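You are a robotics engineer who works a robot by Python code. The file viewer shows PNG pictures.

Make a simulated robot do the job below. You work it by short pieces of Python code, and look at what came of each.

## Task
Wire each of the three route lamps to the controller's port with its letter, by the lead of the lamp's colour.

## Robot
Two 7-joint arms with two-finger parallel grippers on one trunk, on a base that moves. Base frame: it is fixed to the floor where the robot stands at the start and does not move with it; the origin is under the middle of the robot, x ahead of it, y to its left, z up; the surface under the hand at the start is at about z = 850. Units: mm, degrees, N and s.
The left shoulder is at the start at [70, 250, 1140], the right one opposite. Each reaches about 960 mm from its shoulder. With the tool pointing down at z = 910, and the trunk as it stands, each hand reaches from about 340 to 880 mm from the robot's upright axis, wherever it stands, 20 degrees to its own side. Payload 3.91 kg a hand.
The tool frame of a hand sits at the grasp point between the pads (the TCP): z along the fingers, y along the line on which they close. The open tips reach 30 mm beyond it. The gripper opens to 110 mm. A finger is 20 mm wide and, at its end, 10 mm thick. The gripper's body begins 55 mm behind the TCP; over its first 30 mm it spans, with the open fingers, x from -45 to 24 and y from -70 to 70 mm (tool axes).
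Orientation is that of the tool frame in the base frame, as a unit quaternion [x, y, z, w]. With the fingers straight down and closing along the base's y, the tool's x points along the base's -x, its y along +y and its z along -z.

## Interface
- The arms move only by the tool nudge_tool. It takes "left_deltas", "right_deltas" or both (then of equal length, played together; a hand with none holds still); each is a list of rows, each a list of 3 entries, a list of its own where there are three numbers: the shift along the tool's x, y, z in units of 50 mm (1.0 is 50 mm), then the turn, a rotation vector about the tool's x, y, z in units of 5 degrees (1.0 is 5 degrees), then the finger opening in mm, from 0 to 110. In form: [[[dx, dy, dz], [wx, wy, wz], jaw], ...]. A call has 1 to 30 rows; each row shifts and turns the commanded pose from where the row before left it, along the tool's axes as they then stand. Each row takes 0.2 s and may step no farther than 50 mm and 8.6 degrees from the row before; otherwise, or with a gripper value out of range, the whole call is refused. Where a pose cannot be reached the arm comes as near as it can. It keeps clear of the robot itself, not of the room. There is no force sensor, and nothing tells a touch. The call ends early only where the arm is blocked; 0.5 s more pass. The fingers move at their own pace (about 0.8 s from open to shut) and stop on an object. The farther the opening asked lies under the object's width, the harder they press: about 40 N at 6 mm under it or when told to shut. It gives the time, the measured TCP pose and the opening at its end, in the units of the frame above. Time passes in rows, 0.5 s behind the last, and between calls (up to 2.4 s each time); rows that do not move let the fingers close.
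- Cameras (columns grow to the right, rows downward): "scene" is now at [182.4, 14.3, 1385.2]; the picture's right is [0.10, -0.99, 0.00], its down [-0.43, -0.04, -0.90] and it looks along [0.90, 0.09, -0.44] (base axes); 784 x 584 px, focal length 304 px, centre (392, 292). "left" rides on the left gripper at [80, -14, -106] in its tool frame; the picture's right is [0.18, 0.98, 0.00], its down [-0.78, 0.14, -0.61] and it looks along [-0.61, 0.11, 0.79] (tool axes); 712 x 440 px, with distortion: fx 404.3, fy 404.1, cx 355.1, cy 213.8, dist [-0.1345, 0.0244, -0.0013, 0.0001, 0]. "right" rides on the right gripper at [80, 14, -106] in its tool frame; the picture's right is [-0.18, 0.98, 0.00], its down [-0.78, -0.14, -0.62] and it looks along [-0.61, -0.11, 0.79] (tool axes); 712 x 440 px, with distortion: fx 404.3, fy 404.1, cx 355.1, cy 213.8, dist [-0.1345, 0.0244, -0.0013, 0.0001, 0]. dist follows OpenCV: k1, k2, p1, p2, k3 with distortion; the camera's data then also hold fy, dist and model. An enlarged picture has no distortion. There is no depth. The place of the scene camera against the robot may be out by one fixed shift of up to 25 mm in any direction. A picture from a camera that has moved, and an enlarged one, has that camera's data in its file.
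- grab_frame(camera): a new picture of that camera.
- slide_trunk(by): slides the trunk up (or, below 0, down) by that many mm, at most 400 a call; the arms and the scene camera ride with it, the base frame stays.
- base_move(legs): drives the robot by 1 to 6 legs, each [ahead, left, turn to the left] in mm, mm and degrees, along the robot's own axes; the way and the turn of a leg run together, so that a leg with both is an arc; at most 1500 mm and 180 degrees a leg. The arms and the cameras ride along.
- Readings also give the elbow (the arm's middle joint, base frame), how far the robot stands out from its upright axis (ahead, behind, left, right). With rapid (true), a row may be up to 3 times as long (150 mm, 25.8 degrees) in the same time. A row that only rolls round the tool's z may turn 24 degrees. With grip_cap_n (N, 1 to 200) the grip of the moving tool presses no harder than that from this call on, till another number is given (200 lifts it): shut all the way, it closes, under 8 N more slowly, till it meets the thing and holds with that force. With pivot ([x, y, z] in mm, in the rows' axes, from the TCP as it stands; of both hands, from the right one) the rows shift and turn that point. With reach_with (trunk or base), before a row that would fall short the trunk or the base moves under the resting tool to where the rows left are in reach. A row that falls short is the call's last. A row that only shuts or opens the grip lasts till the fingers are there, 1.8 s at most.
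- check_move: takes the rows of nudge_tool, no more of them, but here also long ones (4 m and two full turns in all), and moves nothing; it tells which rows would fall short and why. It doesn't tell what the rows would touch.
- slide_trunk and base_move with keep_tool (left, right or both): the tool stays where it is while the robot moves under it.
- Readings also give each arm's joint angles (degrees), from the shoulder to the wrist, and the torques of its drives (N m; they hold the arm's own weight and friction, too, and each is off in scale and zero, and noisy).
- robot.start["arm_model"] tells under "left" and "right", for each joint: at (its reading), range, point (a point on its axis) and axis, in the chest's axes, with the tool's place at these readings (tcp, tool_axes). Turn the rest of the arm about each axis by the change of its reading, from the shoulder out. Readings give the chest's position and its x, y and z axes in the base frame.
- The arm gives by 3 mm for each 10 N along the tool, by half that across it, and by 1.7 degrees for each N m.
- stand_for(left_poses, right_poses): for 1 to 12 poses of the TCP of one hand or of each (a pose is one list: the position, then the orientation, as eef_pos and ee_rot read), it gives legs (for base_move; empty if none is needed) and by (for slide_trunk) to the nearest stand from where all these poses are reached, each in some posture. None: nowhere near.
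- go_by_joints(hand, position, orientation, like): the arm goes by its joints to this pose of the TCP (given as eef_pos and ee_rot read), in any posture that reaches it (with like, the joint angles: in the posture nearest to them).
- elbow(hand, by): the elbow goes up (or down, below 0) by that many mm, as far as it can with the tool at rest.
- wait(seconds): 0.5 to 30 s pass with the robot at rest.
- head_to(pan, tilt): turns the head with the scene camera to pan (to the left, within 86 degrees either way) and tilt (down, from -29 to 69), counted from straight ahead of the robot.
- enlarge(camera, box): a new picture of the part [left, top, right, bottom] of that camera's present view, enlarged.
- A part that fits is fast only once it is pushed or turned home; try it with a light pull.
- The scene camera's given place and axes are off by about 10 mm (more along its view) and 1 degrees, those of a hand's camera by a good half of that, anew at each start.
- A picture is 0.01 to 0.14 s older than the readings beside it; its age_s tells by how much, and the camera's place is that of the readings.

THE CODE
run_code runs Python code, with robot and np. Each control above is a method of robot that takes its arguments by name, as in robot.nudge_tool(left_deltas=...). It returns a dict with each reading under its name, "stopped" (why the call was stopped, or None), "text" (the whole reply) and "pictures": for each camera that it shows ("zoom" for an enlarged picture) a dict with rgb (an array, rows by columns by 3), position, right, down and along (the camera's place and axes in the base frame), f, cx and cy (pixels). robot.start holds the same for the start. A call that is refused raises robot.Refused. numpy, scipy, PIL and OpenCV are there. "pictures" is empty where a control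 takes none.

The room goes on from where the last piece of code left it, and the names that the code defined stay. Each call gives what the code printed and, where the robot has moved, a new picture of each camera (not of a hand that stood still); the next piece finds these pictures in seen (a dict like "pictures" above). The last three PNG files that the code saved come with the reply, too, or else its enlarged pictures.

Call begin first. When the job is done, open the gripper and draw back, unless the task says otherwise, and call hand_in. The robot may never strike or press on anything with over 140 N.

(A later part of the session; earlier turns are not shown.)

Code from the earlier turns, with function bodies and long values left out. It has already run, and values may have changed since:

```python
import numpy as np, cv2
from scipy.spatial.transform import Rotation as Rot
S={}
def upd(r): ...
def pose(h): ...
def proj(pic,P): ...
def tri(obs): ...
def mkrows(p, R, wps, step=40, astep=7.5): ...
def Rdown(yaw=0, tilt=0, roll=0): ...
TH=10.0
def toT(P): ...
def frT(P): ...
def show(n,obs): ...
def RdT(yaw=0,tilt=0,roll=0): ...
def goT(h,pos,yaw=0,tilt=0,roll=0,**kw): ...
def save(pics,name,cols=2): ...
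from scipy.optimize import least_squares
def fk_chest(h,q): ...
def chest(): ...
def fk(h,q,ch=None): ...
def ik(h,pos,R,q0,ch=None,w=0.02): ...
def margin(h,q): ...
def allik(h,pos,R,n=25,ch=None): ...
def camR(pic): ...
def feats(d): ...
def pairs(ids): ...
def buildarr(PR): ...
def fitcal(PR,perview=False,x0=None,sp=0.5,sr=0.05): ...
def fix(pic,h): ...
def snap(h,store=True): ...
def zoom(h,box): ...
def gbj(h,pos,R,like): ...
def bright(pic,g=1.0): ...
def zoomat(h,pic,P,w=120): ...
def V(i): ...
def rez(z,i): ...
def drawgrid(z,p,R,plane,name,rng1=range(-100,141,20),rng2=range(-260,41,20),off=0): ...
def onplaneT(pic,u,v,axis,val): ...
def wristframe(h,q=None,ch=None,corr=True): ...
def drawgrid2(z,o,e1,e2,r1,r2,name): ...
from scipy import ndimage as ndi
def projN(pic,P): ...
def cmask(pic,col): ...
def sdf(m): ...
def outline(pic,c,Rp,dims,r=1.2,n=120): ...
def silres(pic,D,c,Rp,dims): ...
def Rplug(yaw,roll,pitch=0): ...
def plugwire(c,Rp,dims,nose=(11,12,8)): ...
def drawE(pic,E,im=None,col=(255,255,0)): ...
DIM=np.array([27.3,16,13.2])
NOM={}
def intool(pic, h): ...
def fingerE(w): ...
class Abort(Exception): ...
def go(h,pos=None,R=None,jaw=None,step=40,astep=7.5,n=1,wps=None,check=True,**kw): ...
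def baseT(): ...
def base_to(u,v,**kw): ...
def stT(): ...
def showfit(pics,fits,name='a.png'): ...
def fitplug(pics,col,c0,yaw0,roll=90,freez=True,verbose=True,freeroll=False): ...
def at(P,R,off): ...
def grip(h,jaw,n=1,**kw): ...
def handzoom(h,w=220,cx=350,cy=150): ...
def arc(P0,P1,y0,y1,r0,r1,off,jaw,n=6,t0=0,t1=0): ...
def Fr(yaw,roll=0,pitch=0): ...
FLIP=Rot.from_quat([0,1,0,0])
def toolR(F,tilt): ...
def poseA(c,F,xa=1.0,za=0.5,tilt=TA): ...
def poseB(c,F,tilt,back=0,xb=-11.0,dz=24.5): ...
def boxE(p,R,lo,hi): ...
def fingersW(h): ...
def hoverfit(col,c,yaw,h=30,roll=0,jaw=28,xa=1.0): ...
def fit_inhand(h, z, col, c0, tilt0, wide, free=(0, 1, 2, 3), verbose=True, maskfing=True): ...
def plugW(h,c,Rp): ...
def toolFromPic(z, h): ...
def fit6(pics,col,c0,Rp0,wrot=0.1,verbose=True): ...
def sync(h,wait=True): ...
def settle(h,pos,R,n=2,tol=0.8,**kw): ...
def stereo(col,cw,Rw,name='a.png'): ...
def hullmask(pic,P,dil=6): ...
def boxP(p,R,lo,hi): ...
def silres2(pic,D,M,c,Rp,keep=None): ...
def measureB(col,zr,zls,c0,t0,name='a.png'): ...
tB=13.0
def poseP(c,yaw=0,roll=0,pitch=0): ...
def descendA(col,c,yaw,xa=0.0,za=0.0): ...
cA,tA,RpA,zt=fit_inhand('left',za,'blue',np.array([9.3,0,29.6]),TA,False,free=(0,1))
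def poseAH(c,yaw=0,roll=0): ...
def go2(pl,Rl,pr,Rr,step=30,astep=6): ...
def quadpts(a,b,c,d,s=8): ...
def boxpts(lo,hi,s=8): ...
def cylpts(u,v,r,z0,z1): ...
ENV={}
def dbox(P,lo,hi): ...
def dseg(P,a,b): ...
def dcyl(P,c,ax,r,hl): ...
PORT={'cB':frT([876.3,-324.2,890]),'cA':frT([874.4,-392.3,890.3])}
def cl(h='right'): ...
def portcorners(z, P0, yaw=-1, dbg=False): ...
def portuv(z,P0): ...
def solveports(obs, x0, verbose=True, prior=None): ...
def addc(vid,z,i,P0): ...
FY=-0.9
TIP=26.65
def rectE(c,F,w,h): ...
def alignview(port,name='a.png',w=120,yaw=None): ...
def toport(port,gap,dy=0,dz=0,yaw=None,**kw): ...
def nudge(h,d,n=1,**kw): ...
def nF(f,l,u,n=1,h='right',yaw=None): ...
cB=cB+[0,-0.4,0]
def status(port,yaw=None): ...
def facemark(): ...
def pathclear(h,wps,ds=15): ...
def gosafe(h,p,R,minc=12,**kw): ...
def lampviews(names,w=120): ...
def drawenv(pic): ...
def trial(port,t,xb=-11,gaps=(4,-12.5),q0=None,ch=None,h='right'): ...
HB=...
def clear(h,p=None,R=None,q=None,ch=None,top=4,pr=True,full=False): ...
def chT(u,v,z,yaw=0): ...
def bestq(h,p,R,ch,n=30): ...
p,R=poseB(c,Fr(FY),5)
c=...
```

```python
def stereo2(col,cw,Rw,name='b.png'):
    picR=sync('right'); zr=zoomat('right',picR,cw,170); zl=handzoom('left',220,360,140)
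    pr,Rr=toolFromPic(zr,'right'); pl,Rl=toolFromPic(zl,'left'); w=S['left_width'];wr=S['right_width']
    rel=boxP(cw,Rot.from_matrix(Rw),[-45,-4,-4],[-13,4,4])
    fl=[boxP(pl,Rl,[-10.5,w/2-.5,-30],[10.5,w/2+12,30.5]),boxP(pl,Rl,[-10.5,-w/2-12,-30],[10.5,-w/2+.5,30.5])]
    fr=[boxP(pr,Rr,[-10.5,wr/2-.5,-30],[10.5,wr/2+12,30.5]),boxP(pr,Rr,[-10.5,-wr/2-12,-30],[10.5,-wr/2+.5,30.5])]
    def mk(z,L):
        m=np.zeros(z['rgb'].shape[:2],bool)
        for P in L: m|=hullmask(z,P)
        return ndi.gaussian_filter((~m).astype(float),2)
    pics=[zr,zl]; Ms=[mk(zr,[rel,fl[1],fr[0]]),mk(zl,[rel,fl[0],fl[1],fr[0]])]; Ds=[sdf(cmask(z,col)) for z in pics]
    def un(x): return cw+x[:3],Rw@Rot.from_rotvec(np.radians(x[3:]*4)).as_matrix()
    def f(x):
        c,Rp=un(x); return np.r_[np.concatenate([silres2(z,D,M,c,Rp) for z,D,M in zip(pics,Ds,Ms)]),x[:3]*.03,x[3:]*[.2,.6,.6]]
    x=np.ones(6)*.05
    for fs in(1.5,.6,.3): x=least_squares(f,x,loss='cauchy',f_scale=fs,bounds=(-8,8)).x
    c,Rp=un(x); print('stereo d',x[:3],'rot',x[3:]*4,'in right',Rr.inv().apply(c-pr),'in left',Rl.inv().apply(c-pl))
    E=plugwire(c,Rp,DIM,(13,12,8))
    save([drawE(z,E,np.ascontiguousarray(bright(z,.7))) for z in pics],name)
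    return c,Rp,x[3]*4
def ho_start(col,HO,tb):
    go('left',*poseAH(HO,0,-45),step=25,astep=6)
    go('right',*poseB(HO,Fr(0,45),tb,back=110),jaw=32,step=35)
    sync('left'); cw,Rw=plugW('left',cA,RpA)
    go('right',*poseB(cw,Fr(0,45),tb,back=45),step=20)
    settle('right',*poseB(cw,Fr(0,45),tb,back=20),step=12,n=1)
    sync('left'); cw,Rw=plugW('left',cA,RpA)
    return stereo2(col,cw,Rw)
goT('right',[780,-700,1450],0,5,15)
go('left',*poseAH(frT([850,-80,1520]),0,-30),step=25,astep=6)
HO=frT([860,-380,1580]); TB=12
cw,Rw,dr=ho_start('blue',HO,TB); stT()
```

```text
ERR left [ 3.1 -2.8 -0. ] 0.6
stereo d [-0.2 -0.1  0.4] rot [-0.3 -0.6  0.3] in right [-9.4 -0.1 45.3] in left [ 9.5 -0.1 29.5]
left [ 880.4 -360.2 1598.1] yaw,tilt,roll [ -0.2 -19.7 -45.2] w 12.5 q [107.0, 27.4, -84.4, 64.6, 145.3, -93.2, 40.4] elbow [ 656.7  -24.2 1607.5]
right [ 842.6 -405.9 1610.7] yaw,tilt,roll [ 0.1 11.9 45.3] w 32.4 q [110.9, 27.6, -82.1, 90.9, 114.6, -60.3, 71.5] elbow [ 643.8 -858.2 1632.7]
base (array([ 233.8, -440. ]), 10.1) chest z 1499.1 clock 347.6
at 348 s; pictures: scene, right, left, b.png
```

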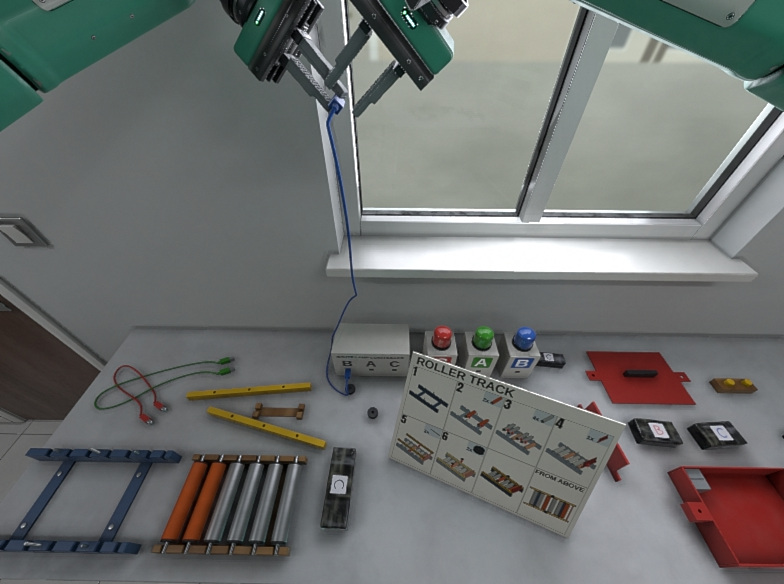

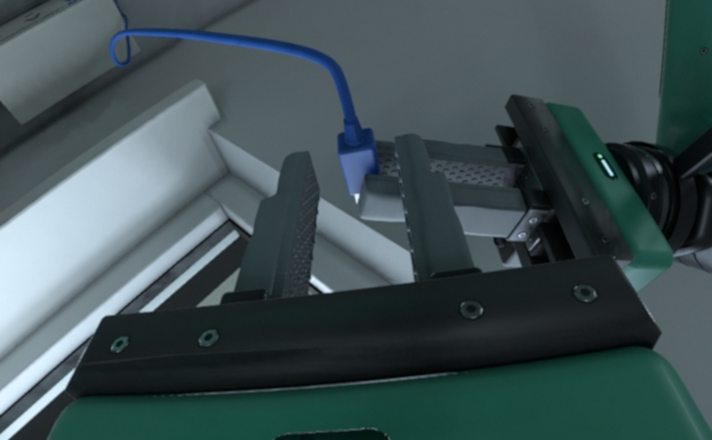

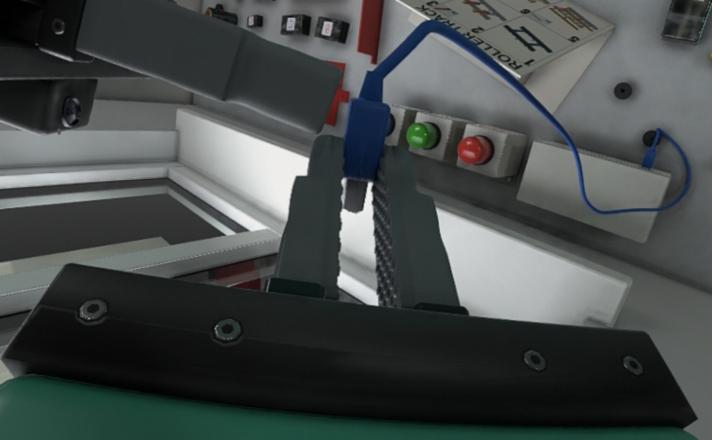

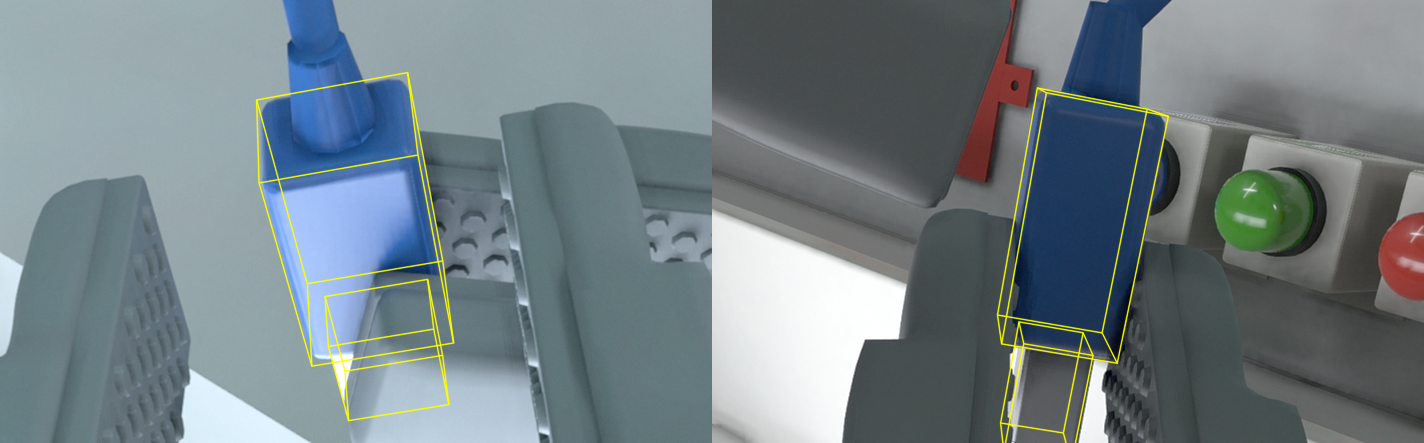

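```python
def ho_finish(col,cw,tb,xb=-11,dz=24.5,droll=0):
    global cB,tB
    pB,RB=poseB(cw,Fr(0,45+droll),tb,back=0,xb=xb,dz=dz)
    sync('right',False); go('right',pB,RB,step=6,jaw=30)
    upd(robot.wait(seconds=.5)); z0=handzoom('right',170,355,195); z1=handzoom('left',220,360,140)
    save([bright(z0,.7),bright(z1,.7)],'b.png')
    w=grip('right',0,3,grip_cap_n=15); print('right width',w)
    if not 14<w<17.5: raise Abort('odd width')
    grip('left',30,2); print(grip('right',0,3,grip_cap_n=200))
    sync('left'); p,R=pose('left'); go('left',p+R.apply([-4,0,-25]),R,step=10)
    c0=RB.inv().apply(cw-pB); zls=[]
    for d in([8,0,-3],[0,0,8]):
        p,R=pose('left'); go('left',p+R.apply(d),R,jaw=50)
        pl_=sync('left'); sync('right',False); pr,Rr=pose('right')
        zls.append(zoomat('left',pl_,pr+Rr.apply(c0+[-5,0,1]),170))
    zr=handzoom('right',170,355,195)
    cB,tB=measureB(col,zr,zls,c0,tb)
ho_finish('blue',cw,TB)
```

```text
right width 15.4
14.6
plug in right [-11.2  -0.6  26.2] tilt 13.9 med 0.2
at 358 s; pictures: scene, right, left, b.png, a.png
```

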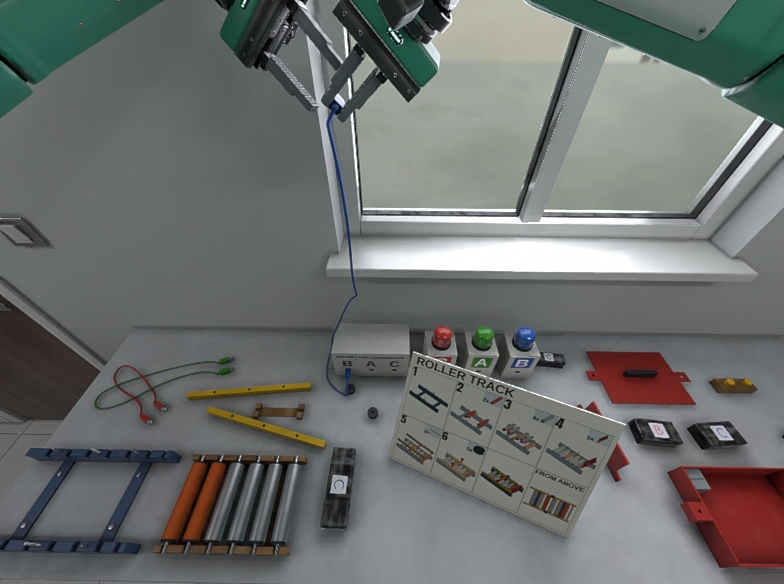

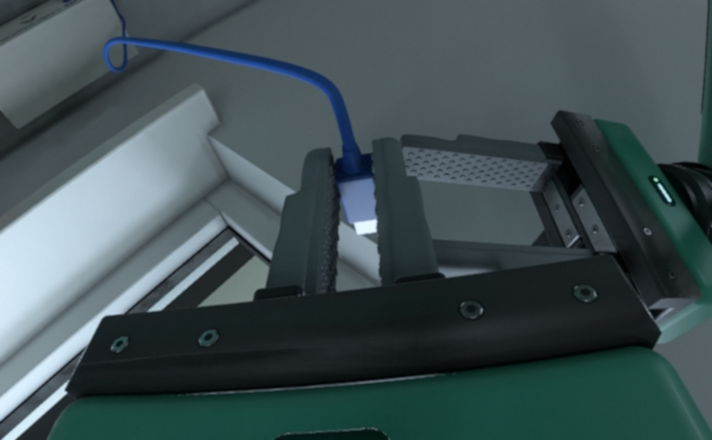

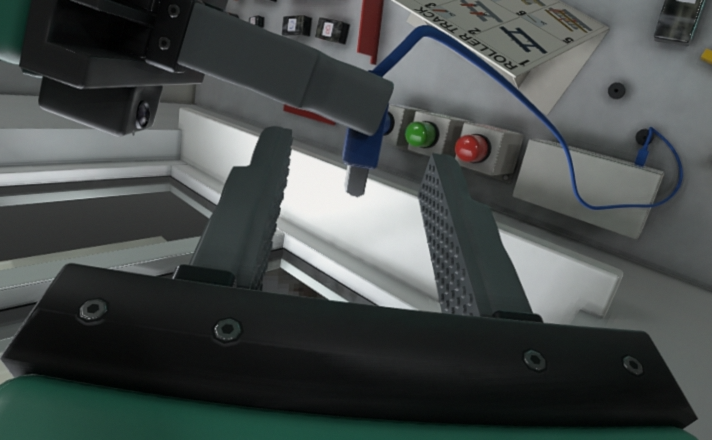

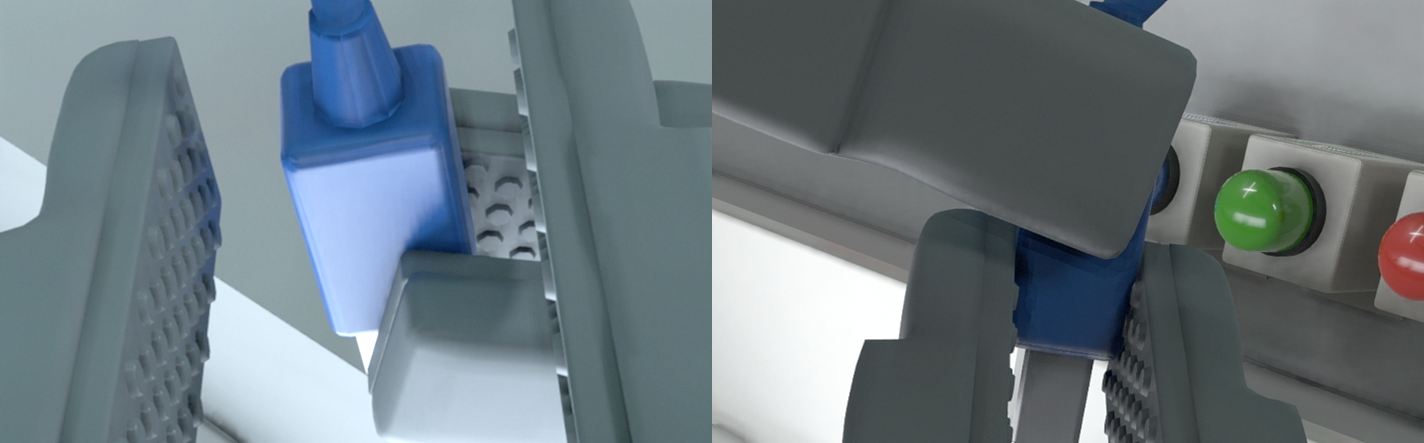

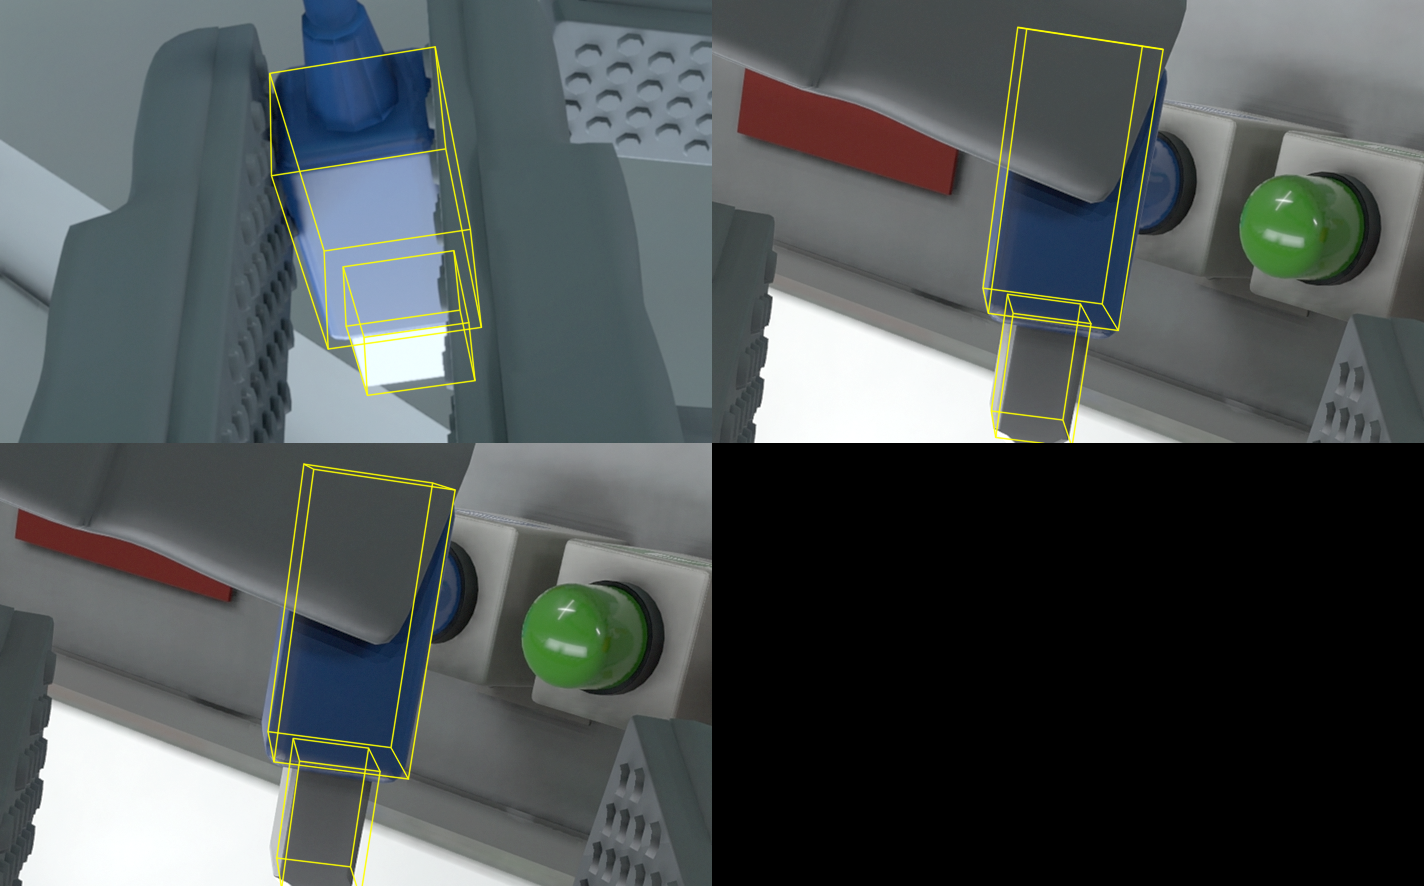

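```python
cB=np.array([-11.3,-0.5,26.0]); tB=12.8
p,R=pose('left'); go('left',p+R.apply([-5,0,-50]),R)
goT('left',[760,-150,1450],-20,-10,-10,jaw=110)
go('right',*poseP(frT([880,-550,1500]),FY),step=25)
v1=robot.grab_frame(camera='scene')['pictures']['scene']
go('right',*poseP(frT([880,-760,1330]),FY),step=25)
save([v1],'a.png',1); stT()
```

```text
left [ 758.6 -154.  1449.7] yaw,tilt,roll [-19.6  -9.8  -9.8] w 110.2 q [109.6, 55.5, -95.0, 103.4, 116.9, -101.8, 30.5] elbow [ 537.   127.9 1581.1]
right [ 861.2 -758.  1353.3] yaw,tilt,roll [-0.9 12.6  0.1] w 14.6 q [108.6, 54.4, -108.6, 102.0, 90.6, -75.7, 47.6] elbow [  540.9 -1006.7  1572.1]
base (array([ 233.8, -440. ]), 10.1) chest z 1498.2 clock 367.5
at 368 s; pictures: scene, right, left, a.png
```

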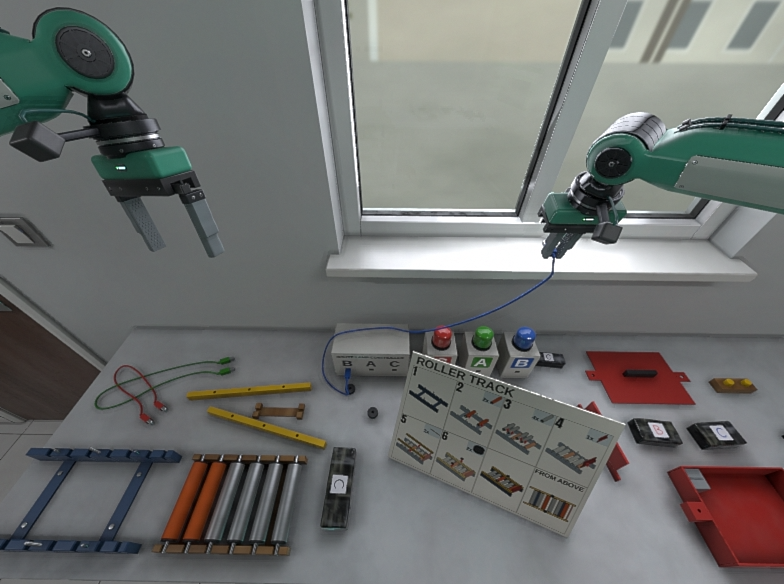

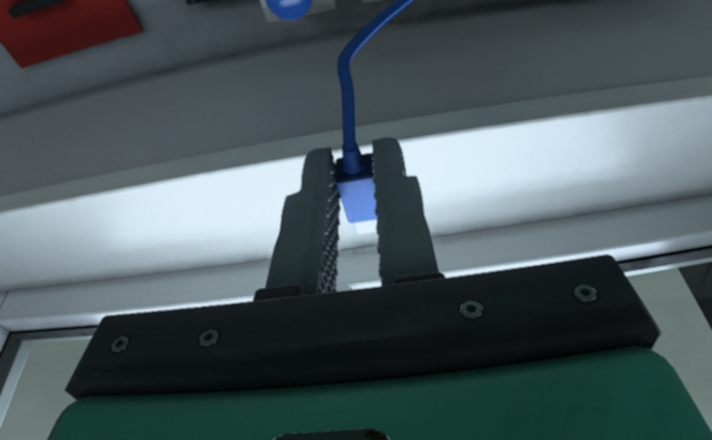

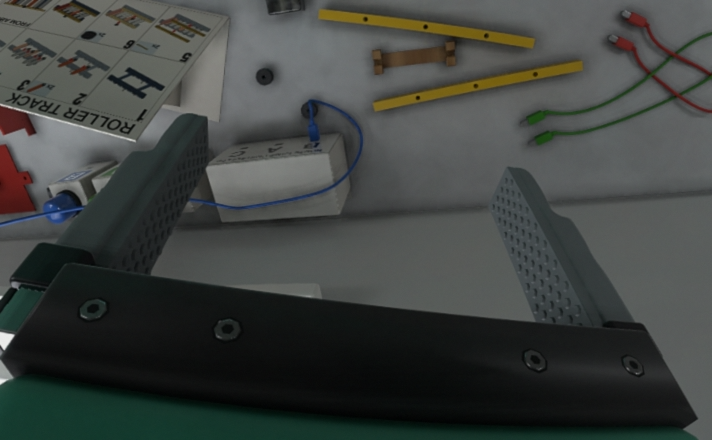

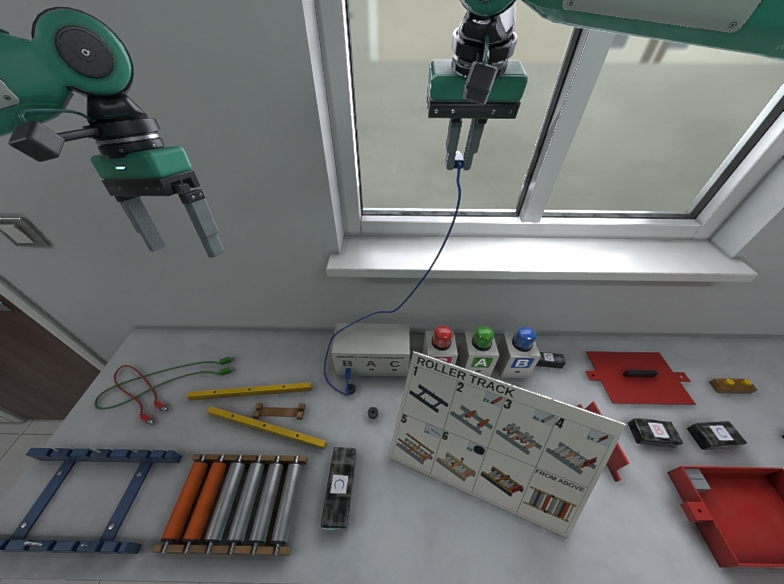

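```python
gosafe('right',*poseP(frT([780,-830,1280]),FY),step=25)
v1=robot.grab_frame(camera='scene')['pictures']['scene']
gosafe('right',*poseP(frT([835,-830,1150]),FY),step=25)
gosafe('right',*poseP(frT([835,-825,1000]),FY),step=20,minc=5)
save([v1],'a.png',1); stT()
```

```text
worst at [ 848.9 -766.9 1347. ] right [(175, 'sidebox', 'wall'), (186, 'fingers', 'sill'), (190, 'fingers', 'wall')] q [108, 56, -109, 104, 90, -75, 48]
right [(178, 'fingers', 'board'), (233, 'fingers', 'sill'), (236, 'body', 'board')] q [106, 72, -110, 117, 83, -74, 46]
worst at [ 818.2 -829.2 1172.9] right [(128, 'fingers', 'lampB'), (137, 'cam', 'board'), (141, 'body', 'board')] q [93, 62, -115, 103, 76, -59, 47]
right [(128, 'fingers', 'lampB'), (136, 'cam', 'board'), (141, 'body', 'board')] q [96, 63, -119, 104, 76, -57, 48]
worst at [ 818.2 -824.2 1022.9] right [(18, 'cam', 'board'), (41, 'fingers', 'lampB'), (48, 'camarm', 'board')] q [80, 53, -122, 91, 68, -42, 53]
right [(17, 'cam', 'board'), (42, 'fingers', 'lampB'), (47, 'camarm', 'board')] q [79, 54, -120, 92, 68, -43, 52]
left [ 758.8 -154.2 1449.5] yaw,tilt,roll [-19.6  -9.8  -9.8] w 110.2 q [110.0, 55.5, -95.4, 103.4, 117.1, -101.7, 30.5] elbow [ 536.4  126.5 1578.5]
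right [ 817.  -821.8 1022.3] yaw,tilt,roll [-0.8 12.6  0.4] w 14.6 q [79.2, 54.2, -119.9, 92.2, 67.5, -43.0, 52.4] elbow [  544.4 -1006.2  1442.7]
base (array([ 233.8, -440. ]), 10.1) chest z 1498.5 clock 377.4
at 377 s; pictures: scene, right, a.png
```

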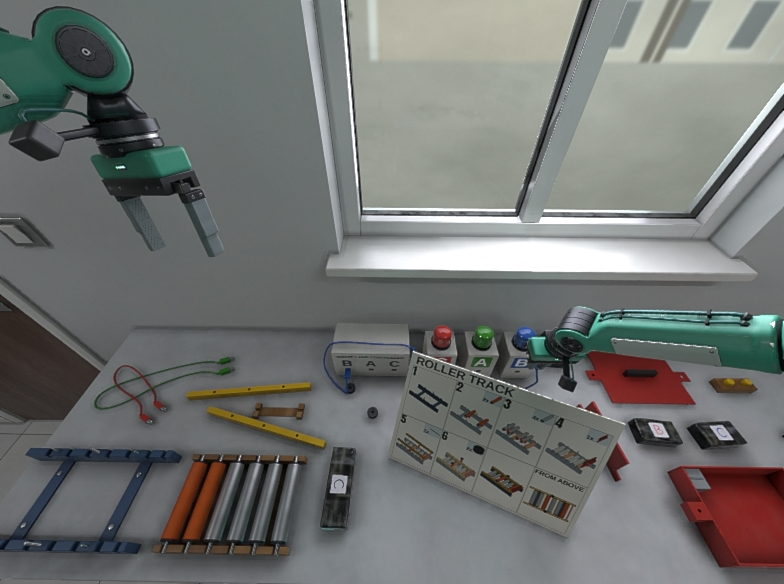

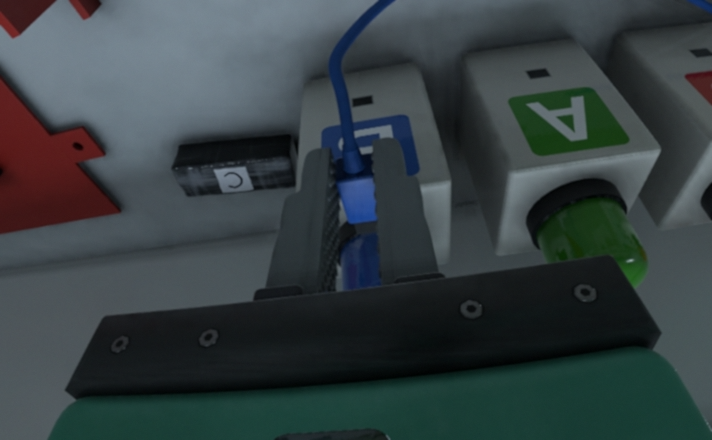

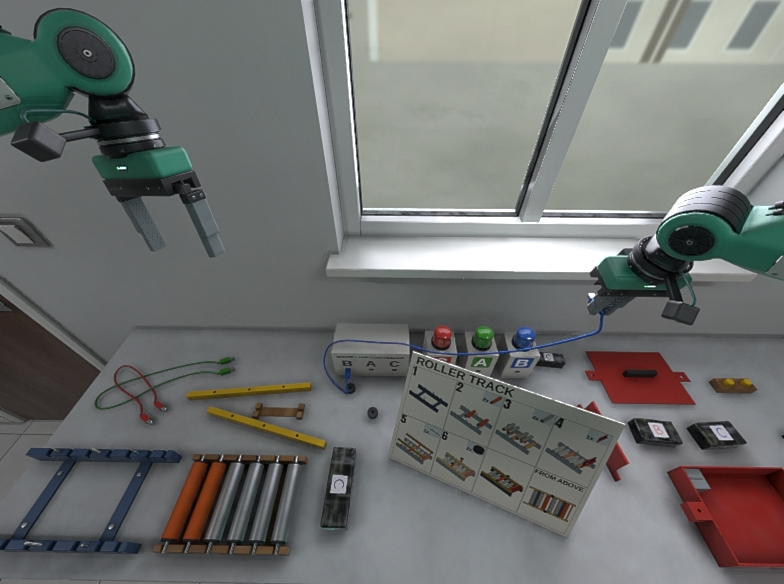

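```python
gosafe('right',*poseP(PORT['lB']+Fr(FY).apply([-TIP-7,0,8]),FY),step=15,minc=5)
print(toport(PORT['lB'],5,step=5)); cl()
z=alignview(PORT['lB']); TQ0=np.array(S['right_joint torques']); print(TQ0)
```

```text
worst at [ 817.  -821.4 1005.6] right [(23, 'cam', 'board'), (35, 'fingers', 'lampB'), (43, 'camarm', 'board')] q [77, 52, -120, 89, 67, -41, 53]
right [(33, 'fingers', 'lampB'), (34, 'sidebox', 'lampB'), (40, 'body', 'lampB')] q [69, 46, -121, 79, 65, -34, 54]
[ 0.4 -0.8 -0.5]
right [(25, 'sidebox', 'lampB'), (31, 'fingers', 'lampB'), (36, 'body', 'lampB'), (38, 'body', 'lampA')] q [68, 45, -120, 77, 66, -33, 54]
gap 4.7 off (lat,up) [-1.1 -0.4] angles [-0.4 -0.1  0.3]
[30.2  6.   2.9  1.7 -0.1  0.3  0.1]
at 382 s; pictures: scene, right, a.png
```

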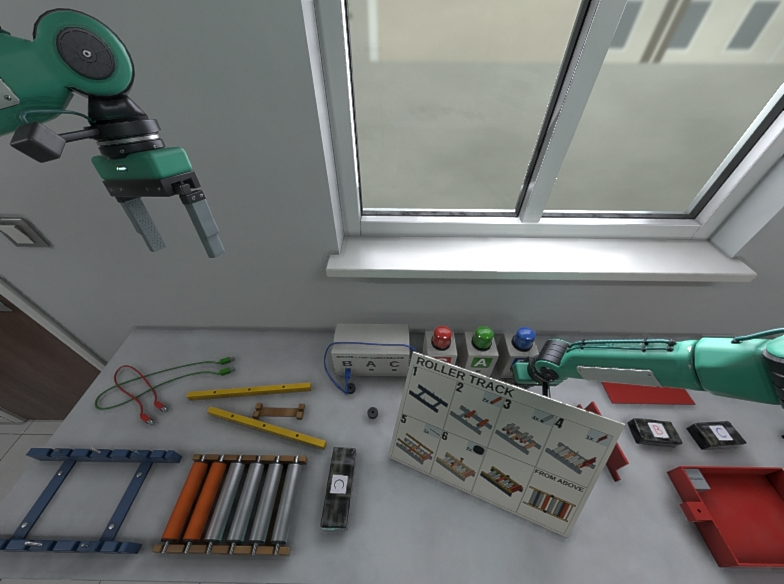

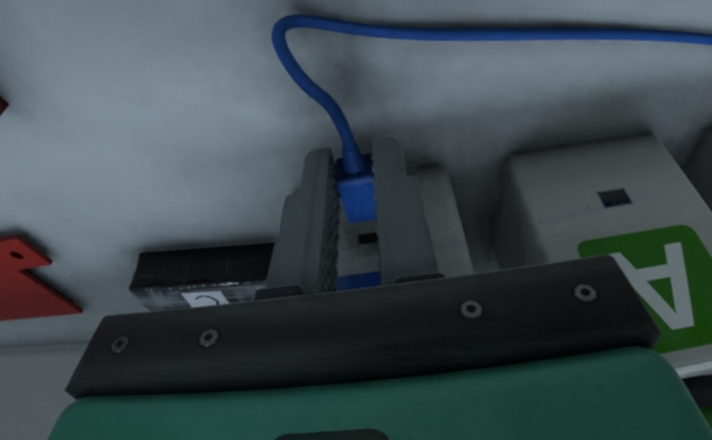

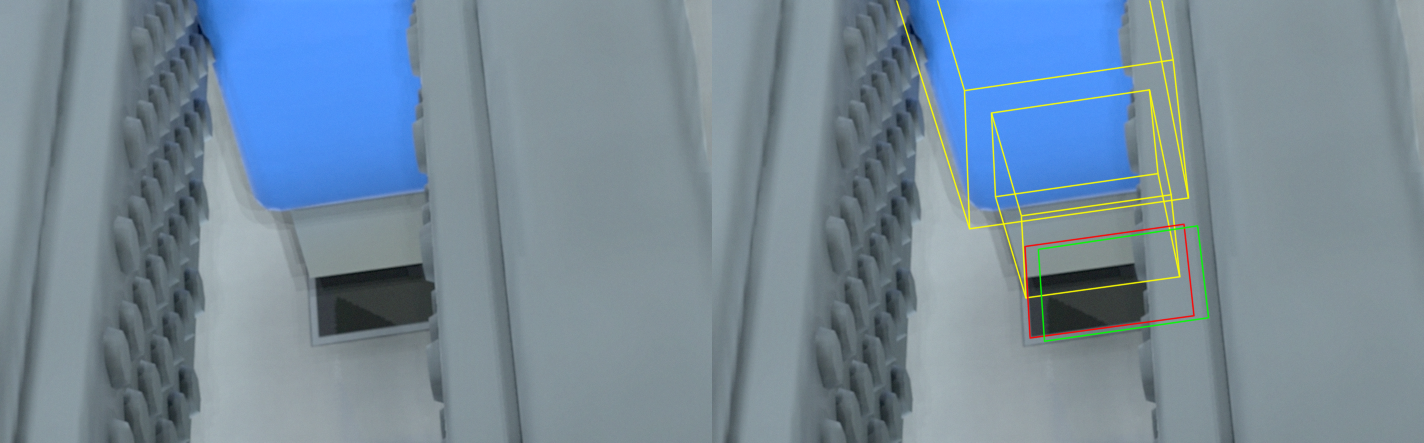

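```python
cB=np.array([-10.3,-0.5,26.8])
nF(3.5,0,0.8,n=2)
z=alignview(PORT['lB']); print(S['right_joint torques'])
```

```text
gap 2.7 off (lat,up) [-0.2 -0.8] angles [-0.4 -0.1  0.3]
[30.03, 6.47, 3.06, 1.72, -0.08, 0.26, 0.12]
at 384 s; pictures: scene, right, a.png
```

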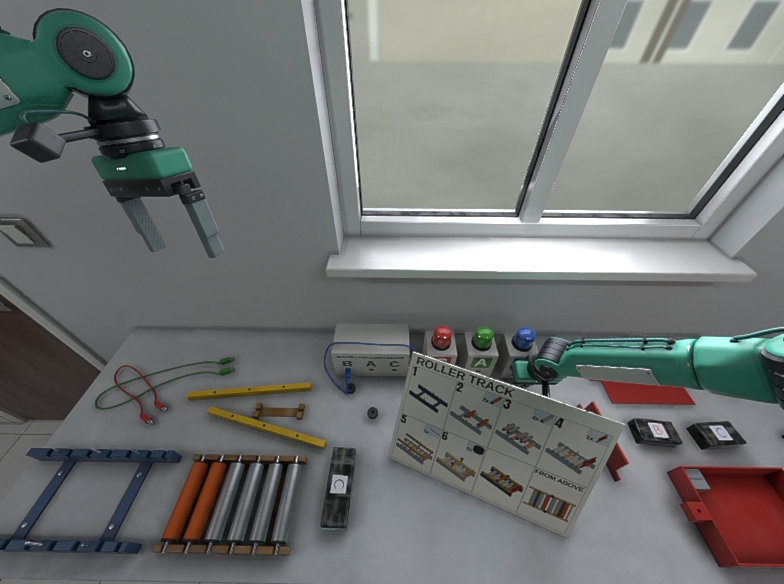

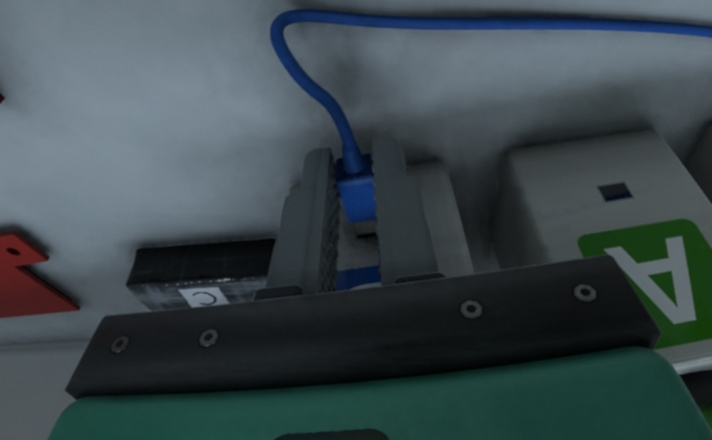

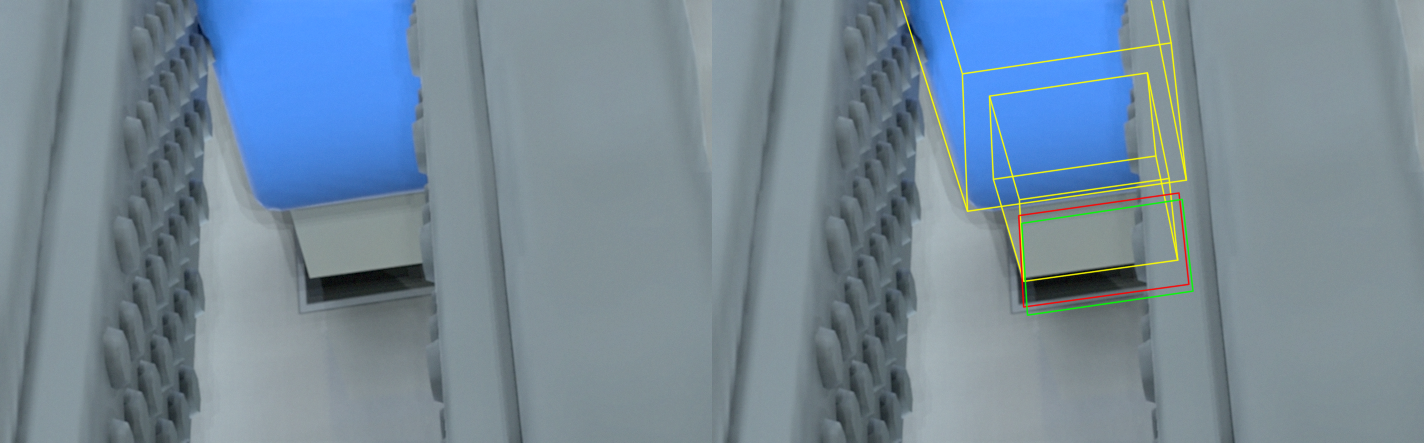

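```python
def force(h='right',yaw=None):
    t,Rt,pts,axs=fk(h,S[h+'_joint angles']); tip=t+Rt@cB; ax=Fr(FY if yaw is None else yaw).apply([1,0,0])
    J=np.array([np.cross(axs[i],tip-pts[i])@ax for i in range(7)])/1000
    W=1/np.array([1.5,1.2,.6,.8,.12,.12,.08])**2; d=np.array(S[h+'_joint torques'])-TQ0
    return (J*W)@d/((J*W)@J)
def status(port,yaw=None):
    yaw=FY if yaw is None else yaw
    pic=sync('right',False); pr,Rr=pose('right'); c=pr+Rr.apply(cB)
    o=Fr(yaw).inv().apply(c-port); Rp=Rr*(Rot.from_euler('y',-tB,degrees=True)*FLIP).inv()
    F=force(); print('depth',round(o[0]+TIP,1),'lat,up',o[1:],'ang',(Fr(yaw).inv()*Rp).as_euler('ZYX',degrees=True),'F',round(F,1),'w',S['right_width'])
    return o[0]+TIP,F
nF(7.5,-0.2,0,n=4); d,F=status(PORT['lB'])
z=alignview(PORT['lB'])
```

```text
depth 3.4 lat,up [-0.2  0.1] ang [-0.3  0.1  0.4] F 2.9 w 14.6
gap -3.6 off (lat,up) [-0.3  0. ] angles [-0.3  0.1  0.4]
at 385 s; pictures: scene, right, a.png
```

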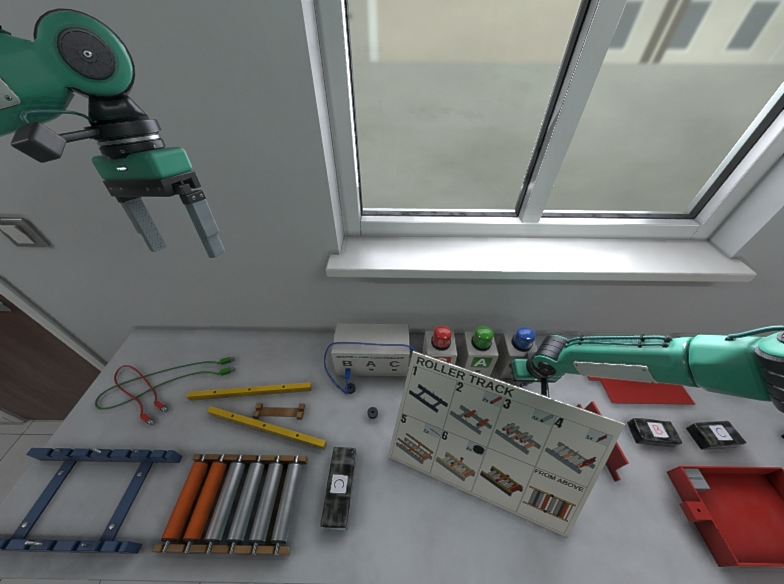

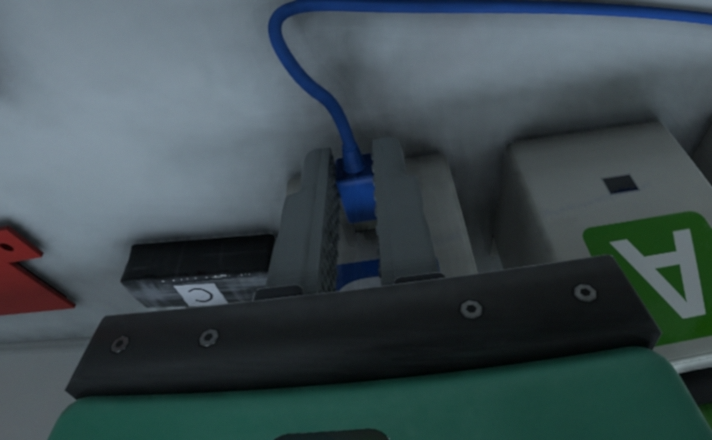

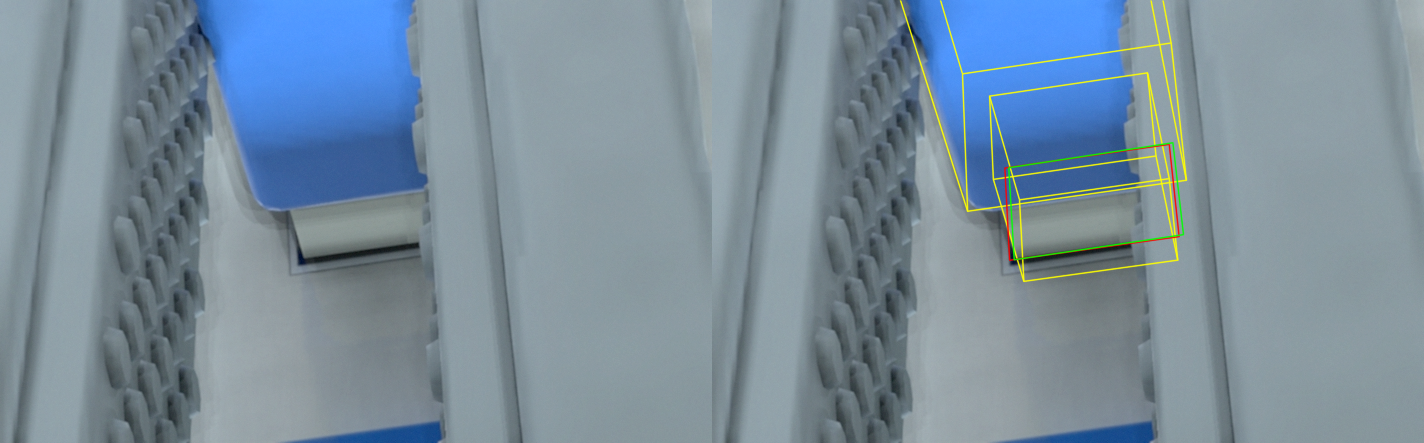

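```python
def closeup(): return bright(zoom('right',[305,188,425,262]),.7)
def pushhome(port,Fmax=17):
    ims=[]
    for i in range(12):
        nF(3.5,0,0,n=2); upd(robot.wait(seconds=.5)); d,F=status(port)
        if F>Fmax: break
    ims.append(closeup())
    if d<10.5: save(ims,'a.png'); raise Abort('not home')
    print('pull'); nF(-(F/1.25),0,0,n=5); upd(robot.wait(seconds=.5)); d,F=status(port)
    for i in range(4):
        if F<-2.5: break
        nF(-1.5,0,0); upd(robot.wait(seconds=.5)); d,F=status(port)
    ims.append(closeup())
    print('reseat'); nF((14-F)/1.25,0,0,n=6); upd(robot.wait(seconds=.5)); d,F=status(port)
    ims.append(closeup())
    nF(-(F-2)/1.25,0,0,n=4); upd(robot.wait(seconds=.5)); d,F=status(port)
    ims.append(closeup()); save(ims,'a.png')
pushhome(PORT['lB'])
```

```text
depth 6.5 lat,up [ 0.2 -0.2] ang [-0.4  0.1  0.2] F 4.1 w 14.6
depth 8.6 lat,up [-0.6 -0.8] ang [-0.4  0.4  0.2] F 7.1 w 14.6
depth 12.8 lat,up [-0.6 -0.8] ang [-0.3  0.4  0.3] F 6.3 w 14.6
depth 12.6 lat,up [-0.  -0.6] ang [-0.3  0.8  0.3] F 11.3 w 14.6
depth 12.3 lat,up [-0.9 -0.3] ang [-0.3  1.   0.2] F 15.6 w 14.6
depth 13.0 lat,up [-0.1 -0.1] ang [-0.3  1.3  0.1] F 20.2 w 14.6
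pull
depth 12.6 lat,up [ 0.1 -0.9] ang [-0.3 -0.4  0.4] F -3.0 w 14.6
reseat
depth 13.1 lat,up [-0.1 -0.6] ang [-0.3  0.8  0.2] F 14.5 w 14.6
depth 12.5 lat,up [-0.1 -0.3] ang [-0.3  0.   0.3] F 2.5 w 14.6
at 397 s; pictures: scene, right, a.png
```

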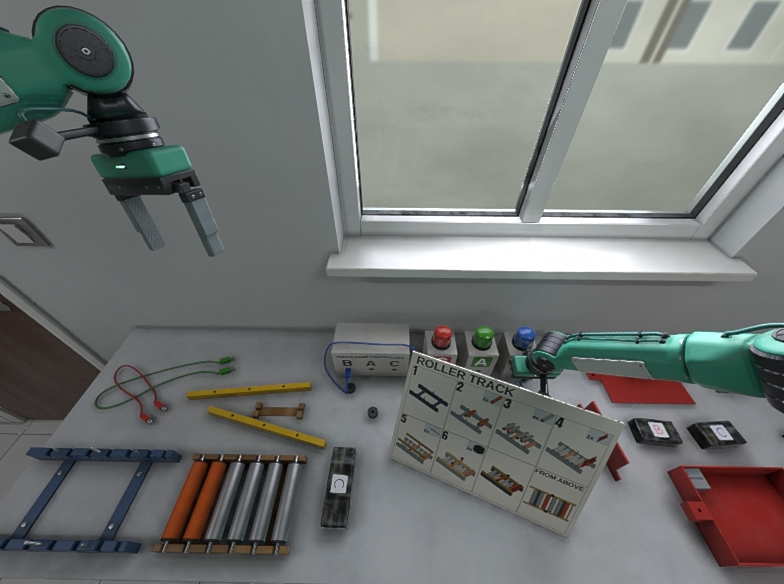

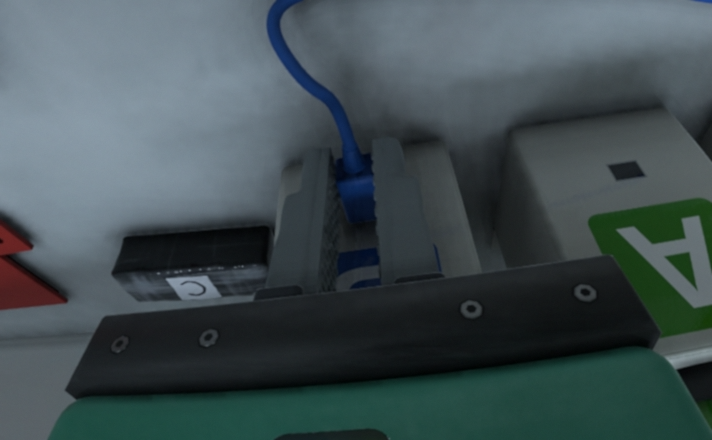

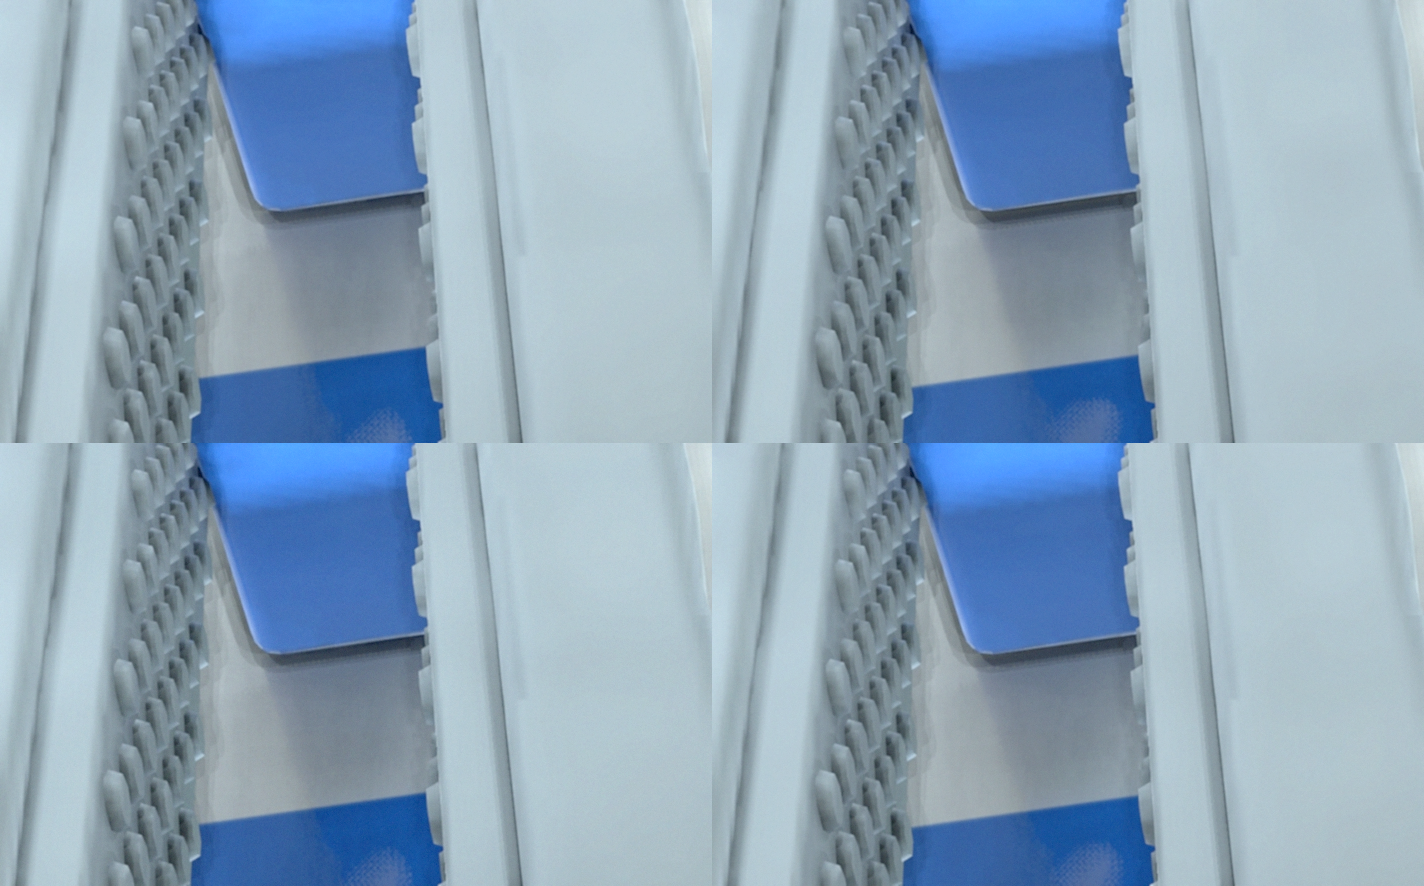

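```python
def release():
    grip('right',28,2); upd(robot.wait(seconds=.5)); sync('right',False)
release()
p,R=pose('right')
gosafe('right',p+Fr(FY).apply([-10,0,30]),R,minc=5,step=10)
za=handzoom('right',200,355,130)
gosafe('right',frT([828,-822,1050]),RdT(0,3),minc=8,step=20)
gosafe('right',frT([828,-800,1200]),RdT(10,0),minc=8,step=30,jaw=110)
gosafe('right',frT([800,-690,1260]),RdT(60,-10),minc=8,step=30)
W1=sync('right')
goT('left',[760,-260,1250],-40,-15,0)
W2=sync('left')
save([bright(za),bright(W1,.8),bright(W2,.8)],'a.png')
```

```text
worst at [ 834.3 -820.6  928.8] right [(16, 'fingers', 'lampB'), (21, 'sidebox', 'lampB'), (27, 'body', 'lampB')] q [69, 45, -120, 76, 69, -34, 51]
right [(21, 'fingers', 'lampB'), (25, 'sidebox', 'lampB'), (40, 'body', 'lampB')] q [72, 47, -121, 80, 68, -35, 52]
worst at [ 829.8 -821.3  958.1] right [(22, 'fingers', 'lampB'), (29, 'sidebox', 'lampB'), (42, 'body', 'lampB')] q [73, 47, -121, 80, 71, -38, 50]
right [(47, 'fingers', 'lampB'), (63, 'cam', 'board'), (79, 'fingers', 'lampA')] q [82, 52, -118, 88, 83, -53, 39]
worst at [ 826.7 -819.8 1066.1] right [(51, 'fingers', 'lampB'), (73, 'cam', 'board'), (88, 'fingers', 'lampA')] q [83, 52, -118, 88, 84, -54, 38]
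right [(140, 'fingers', 'board'), (144, 'sidebox', 'sill'), (147, 'fingers', 'lampB')] q [96, 55, -116, 97, 91, -70, 30]
worst at [ 811.1 -733.5 1235.9] right [(124, 'fingers', 'board'), (156, 'body', 'sill'), (170, 'fingers', 'sill')] q [100, 48, -115, 100, 94, -78, 10]
right [(129, 'fingers', 'board'), (170, 'body', 'sill'), (172, 'body', 'wall')] q [102, 43, -114, 103, 95, -83, -2]
at 410 s; pictures: scene, right, left, a.png
```

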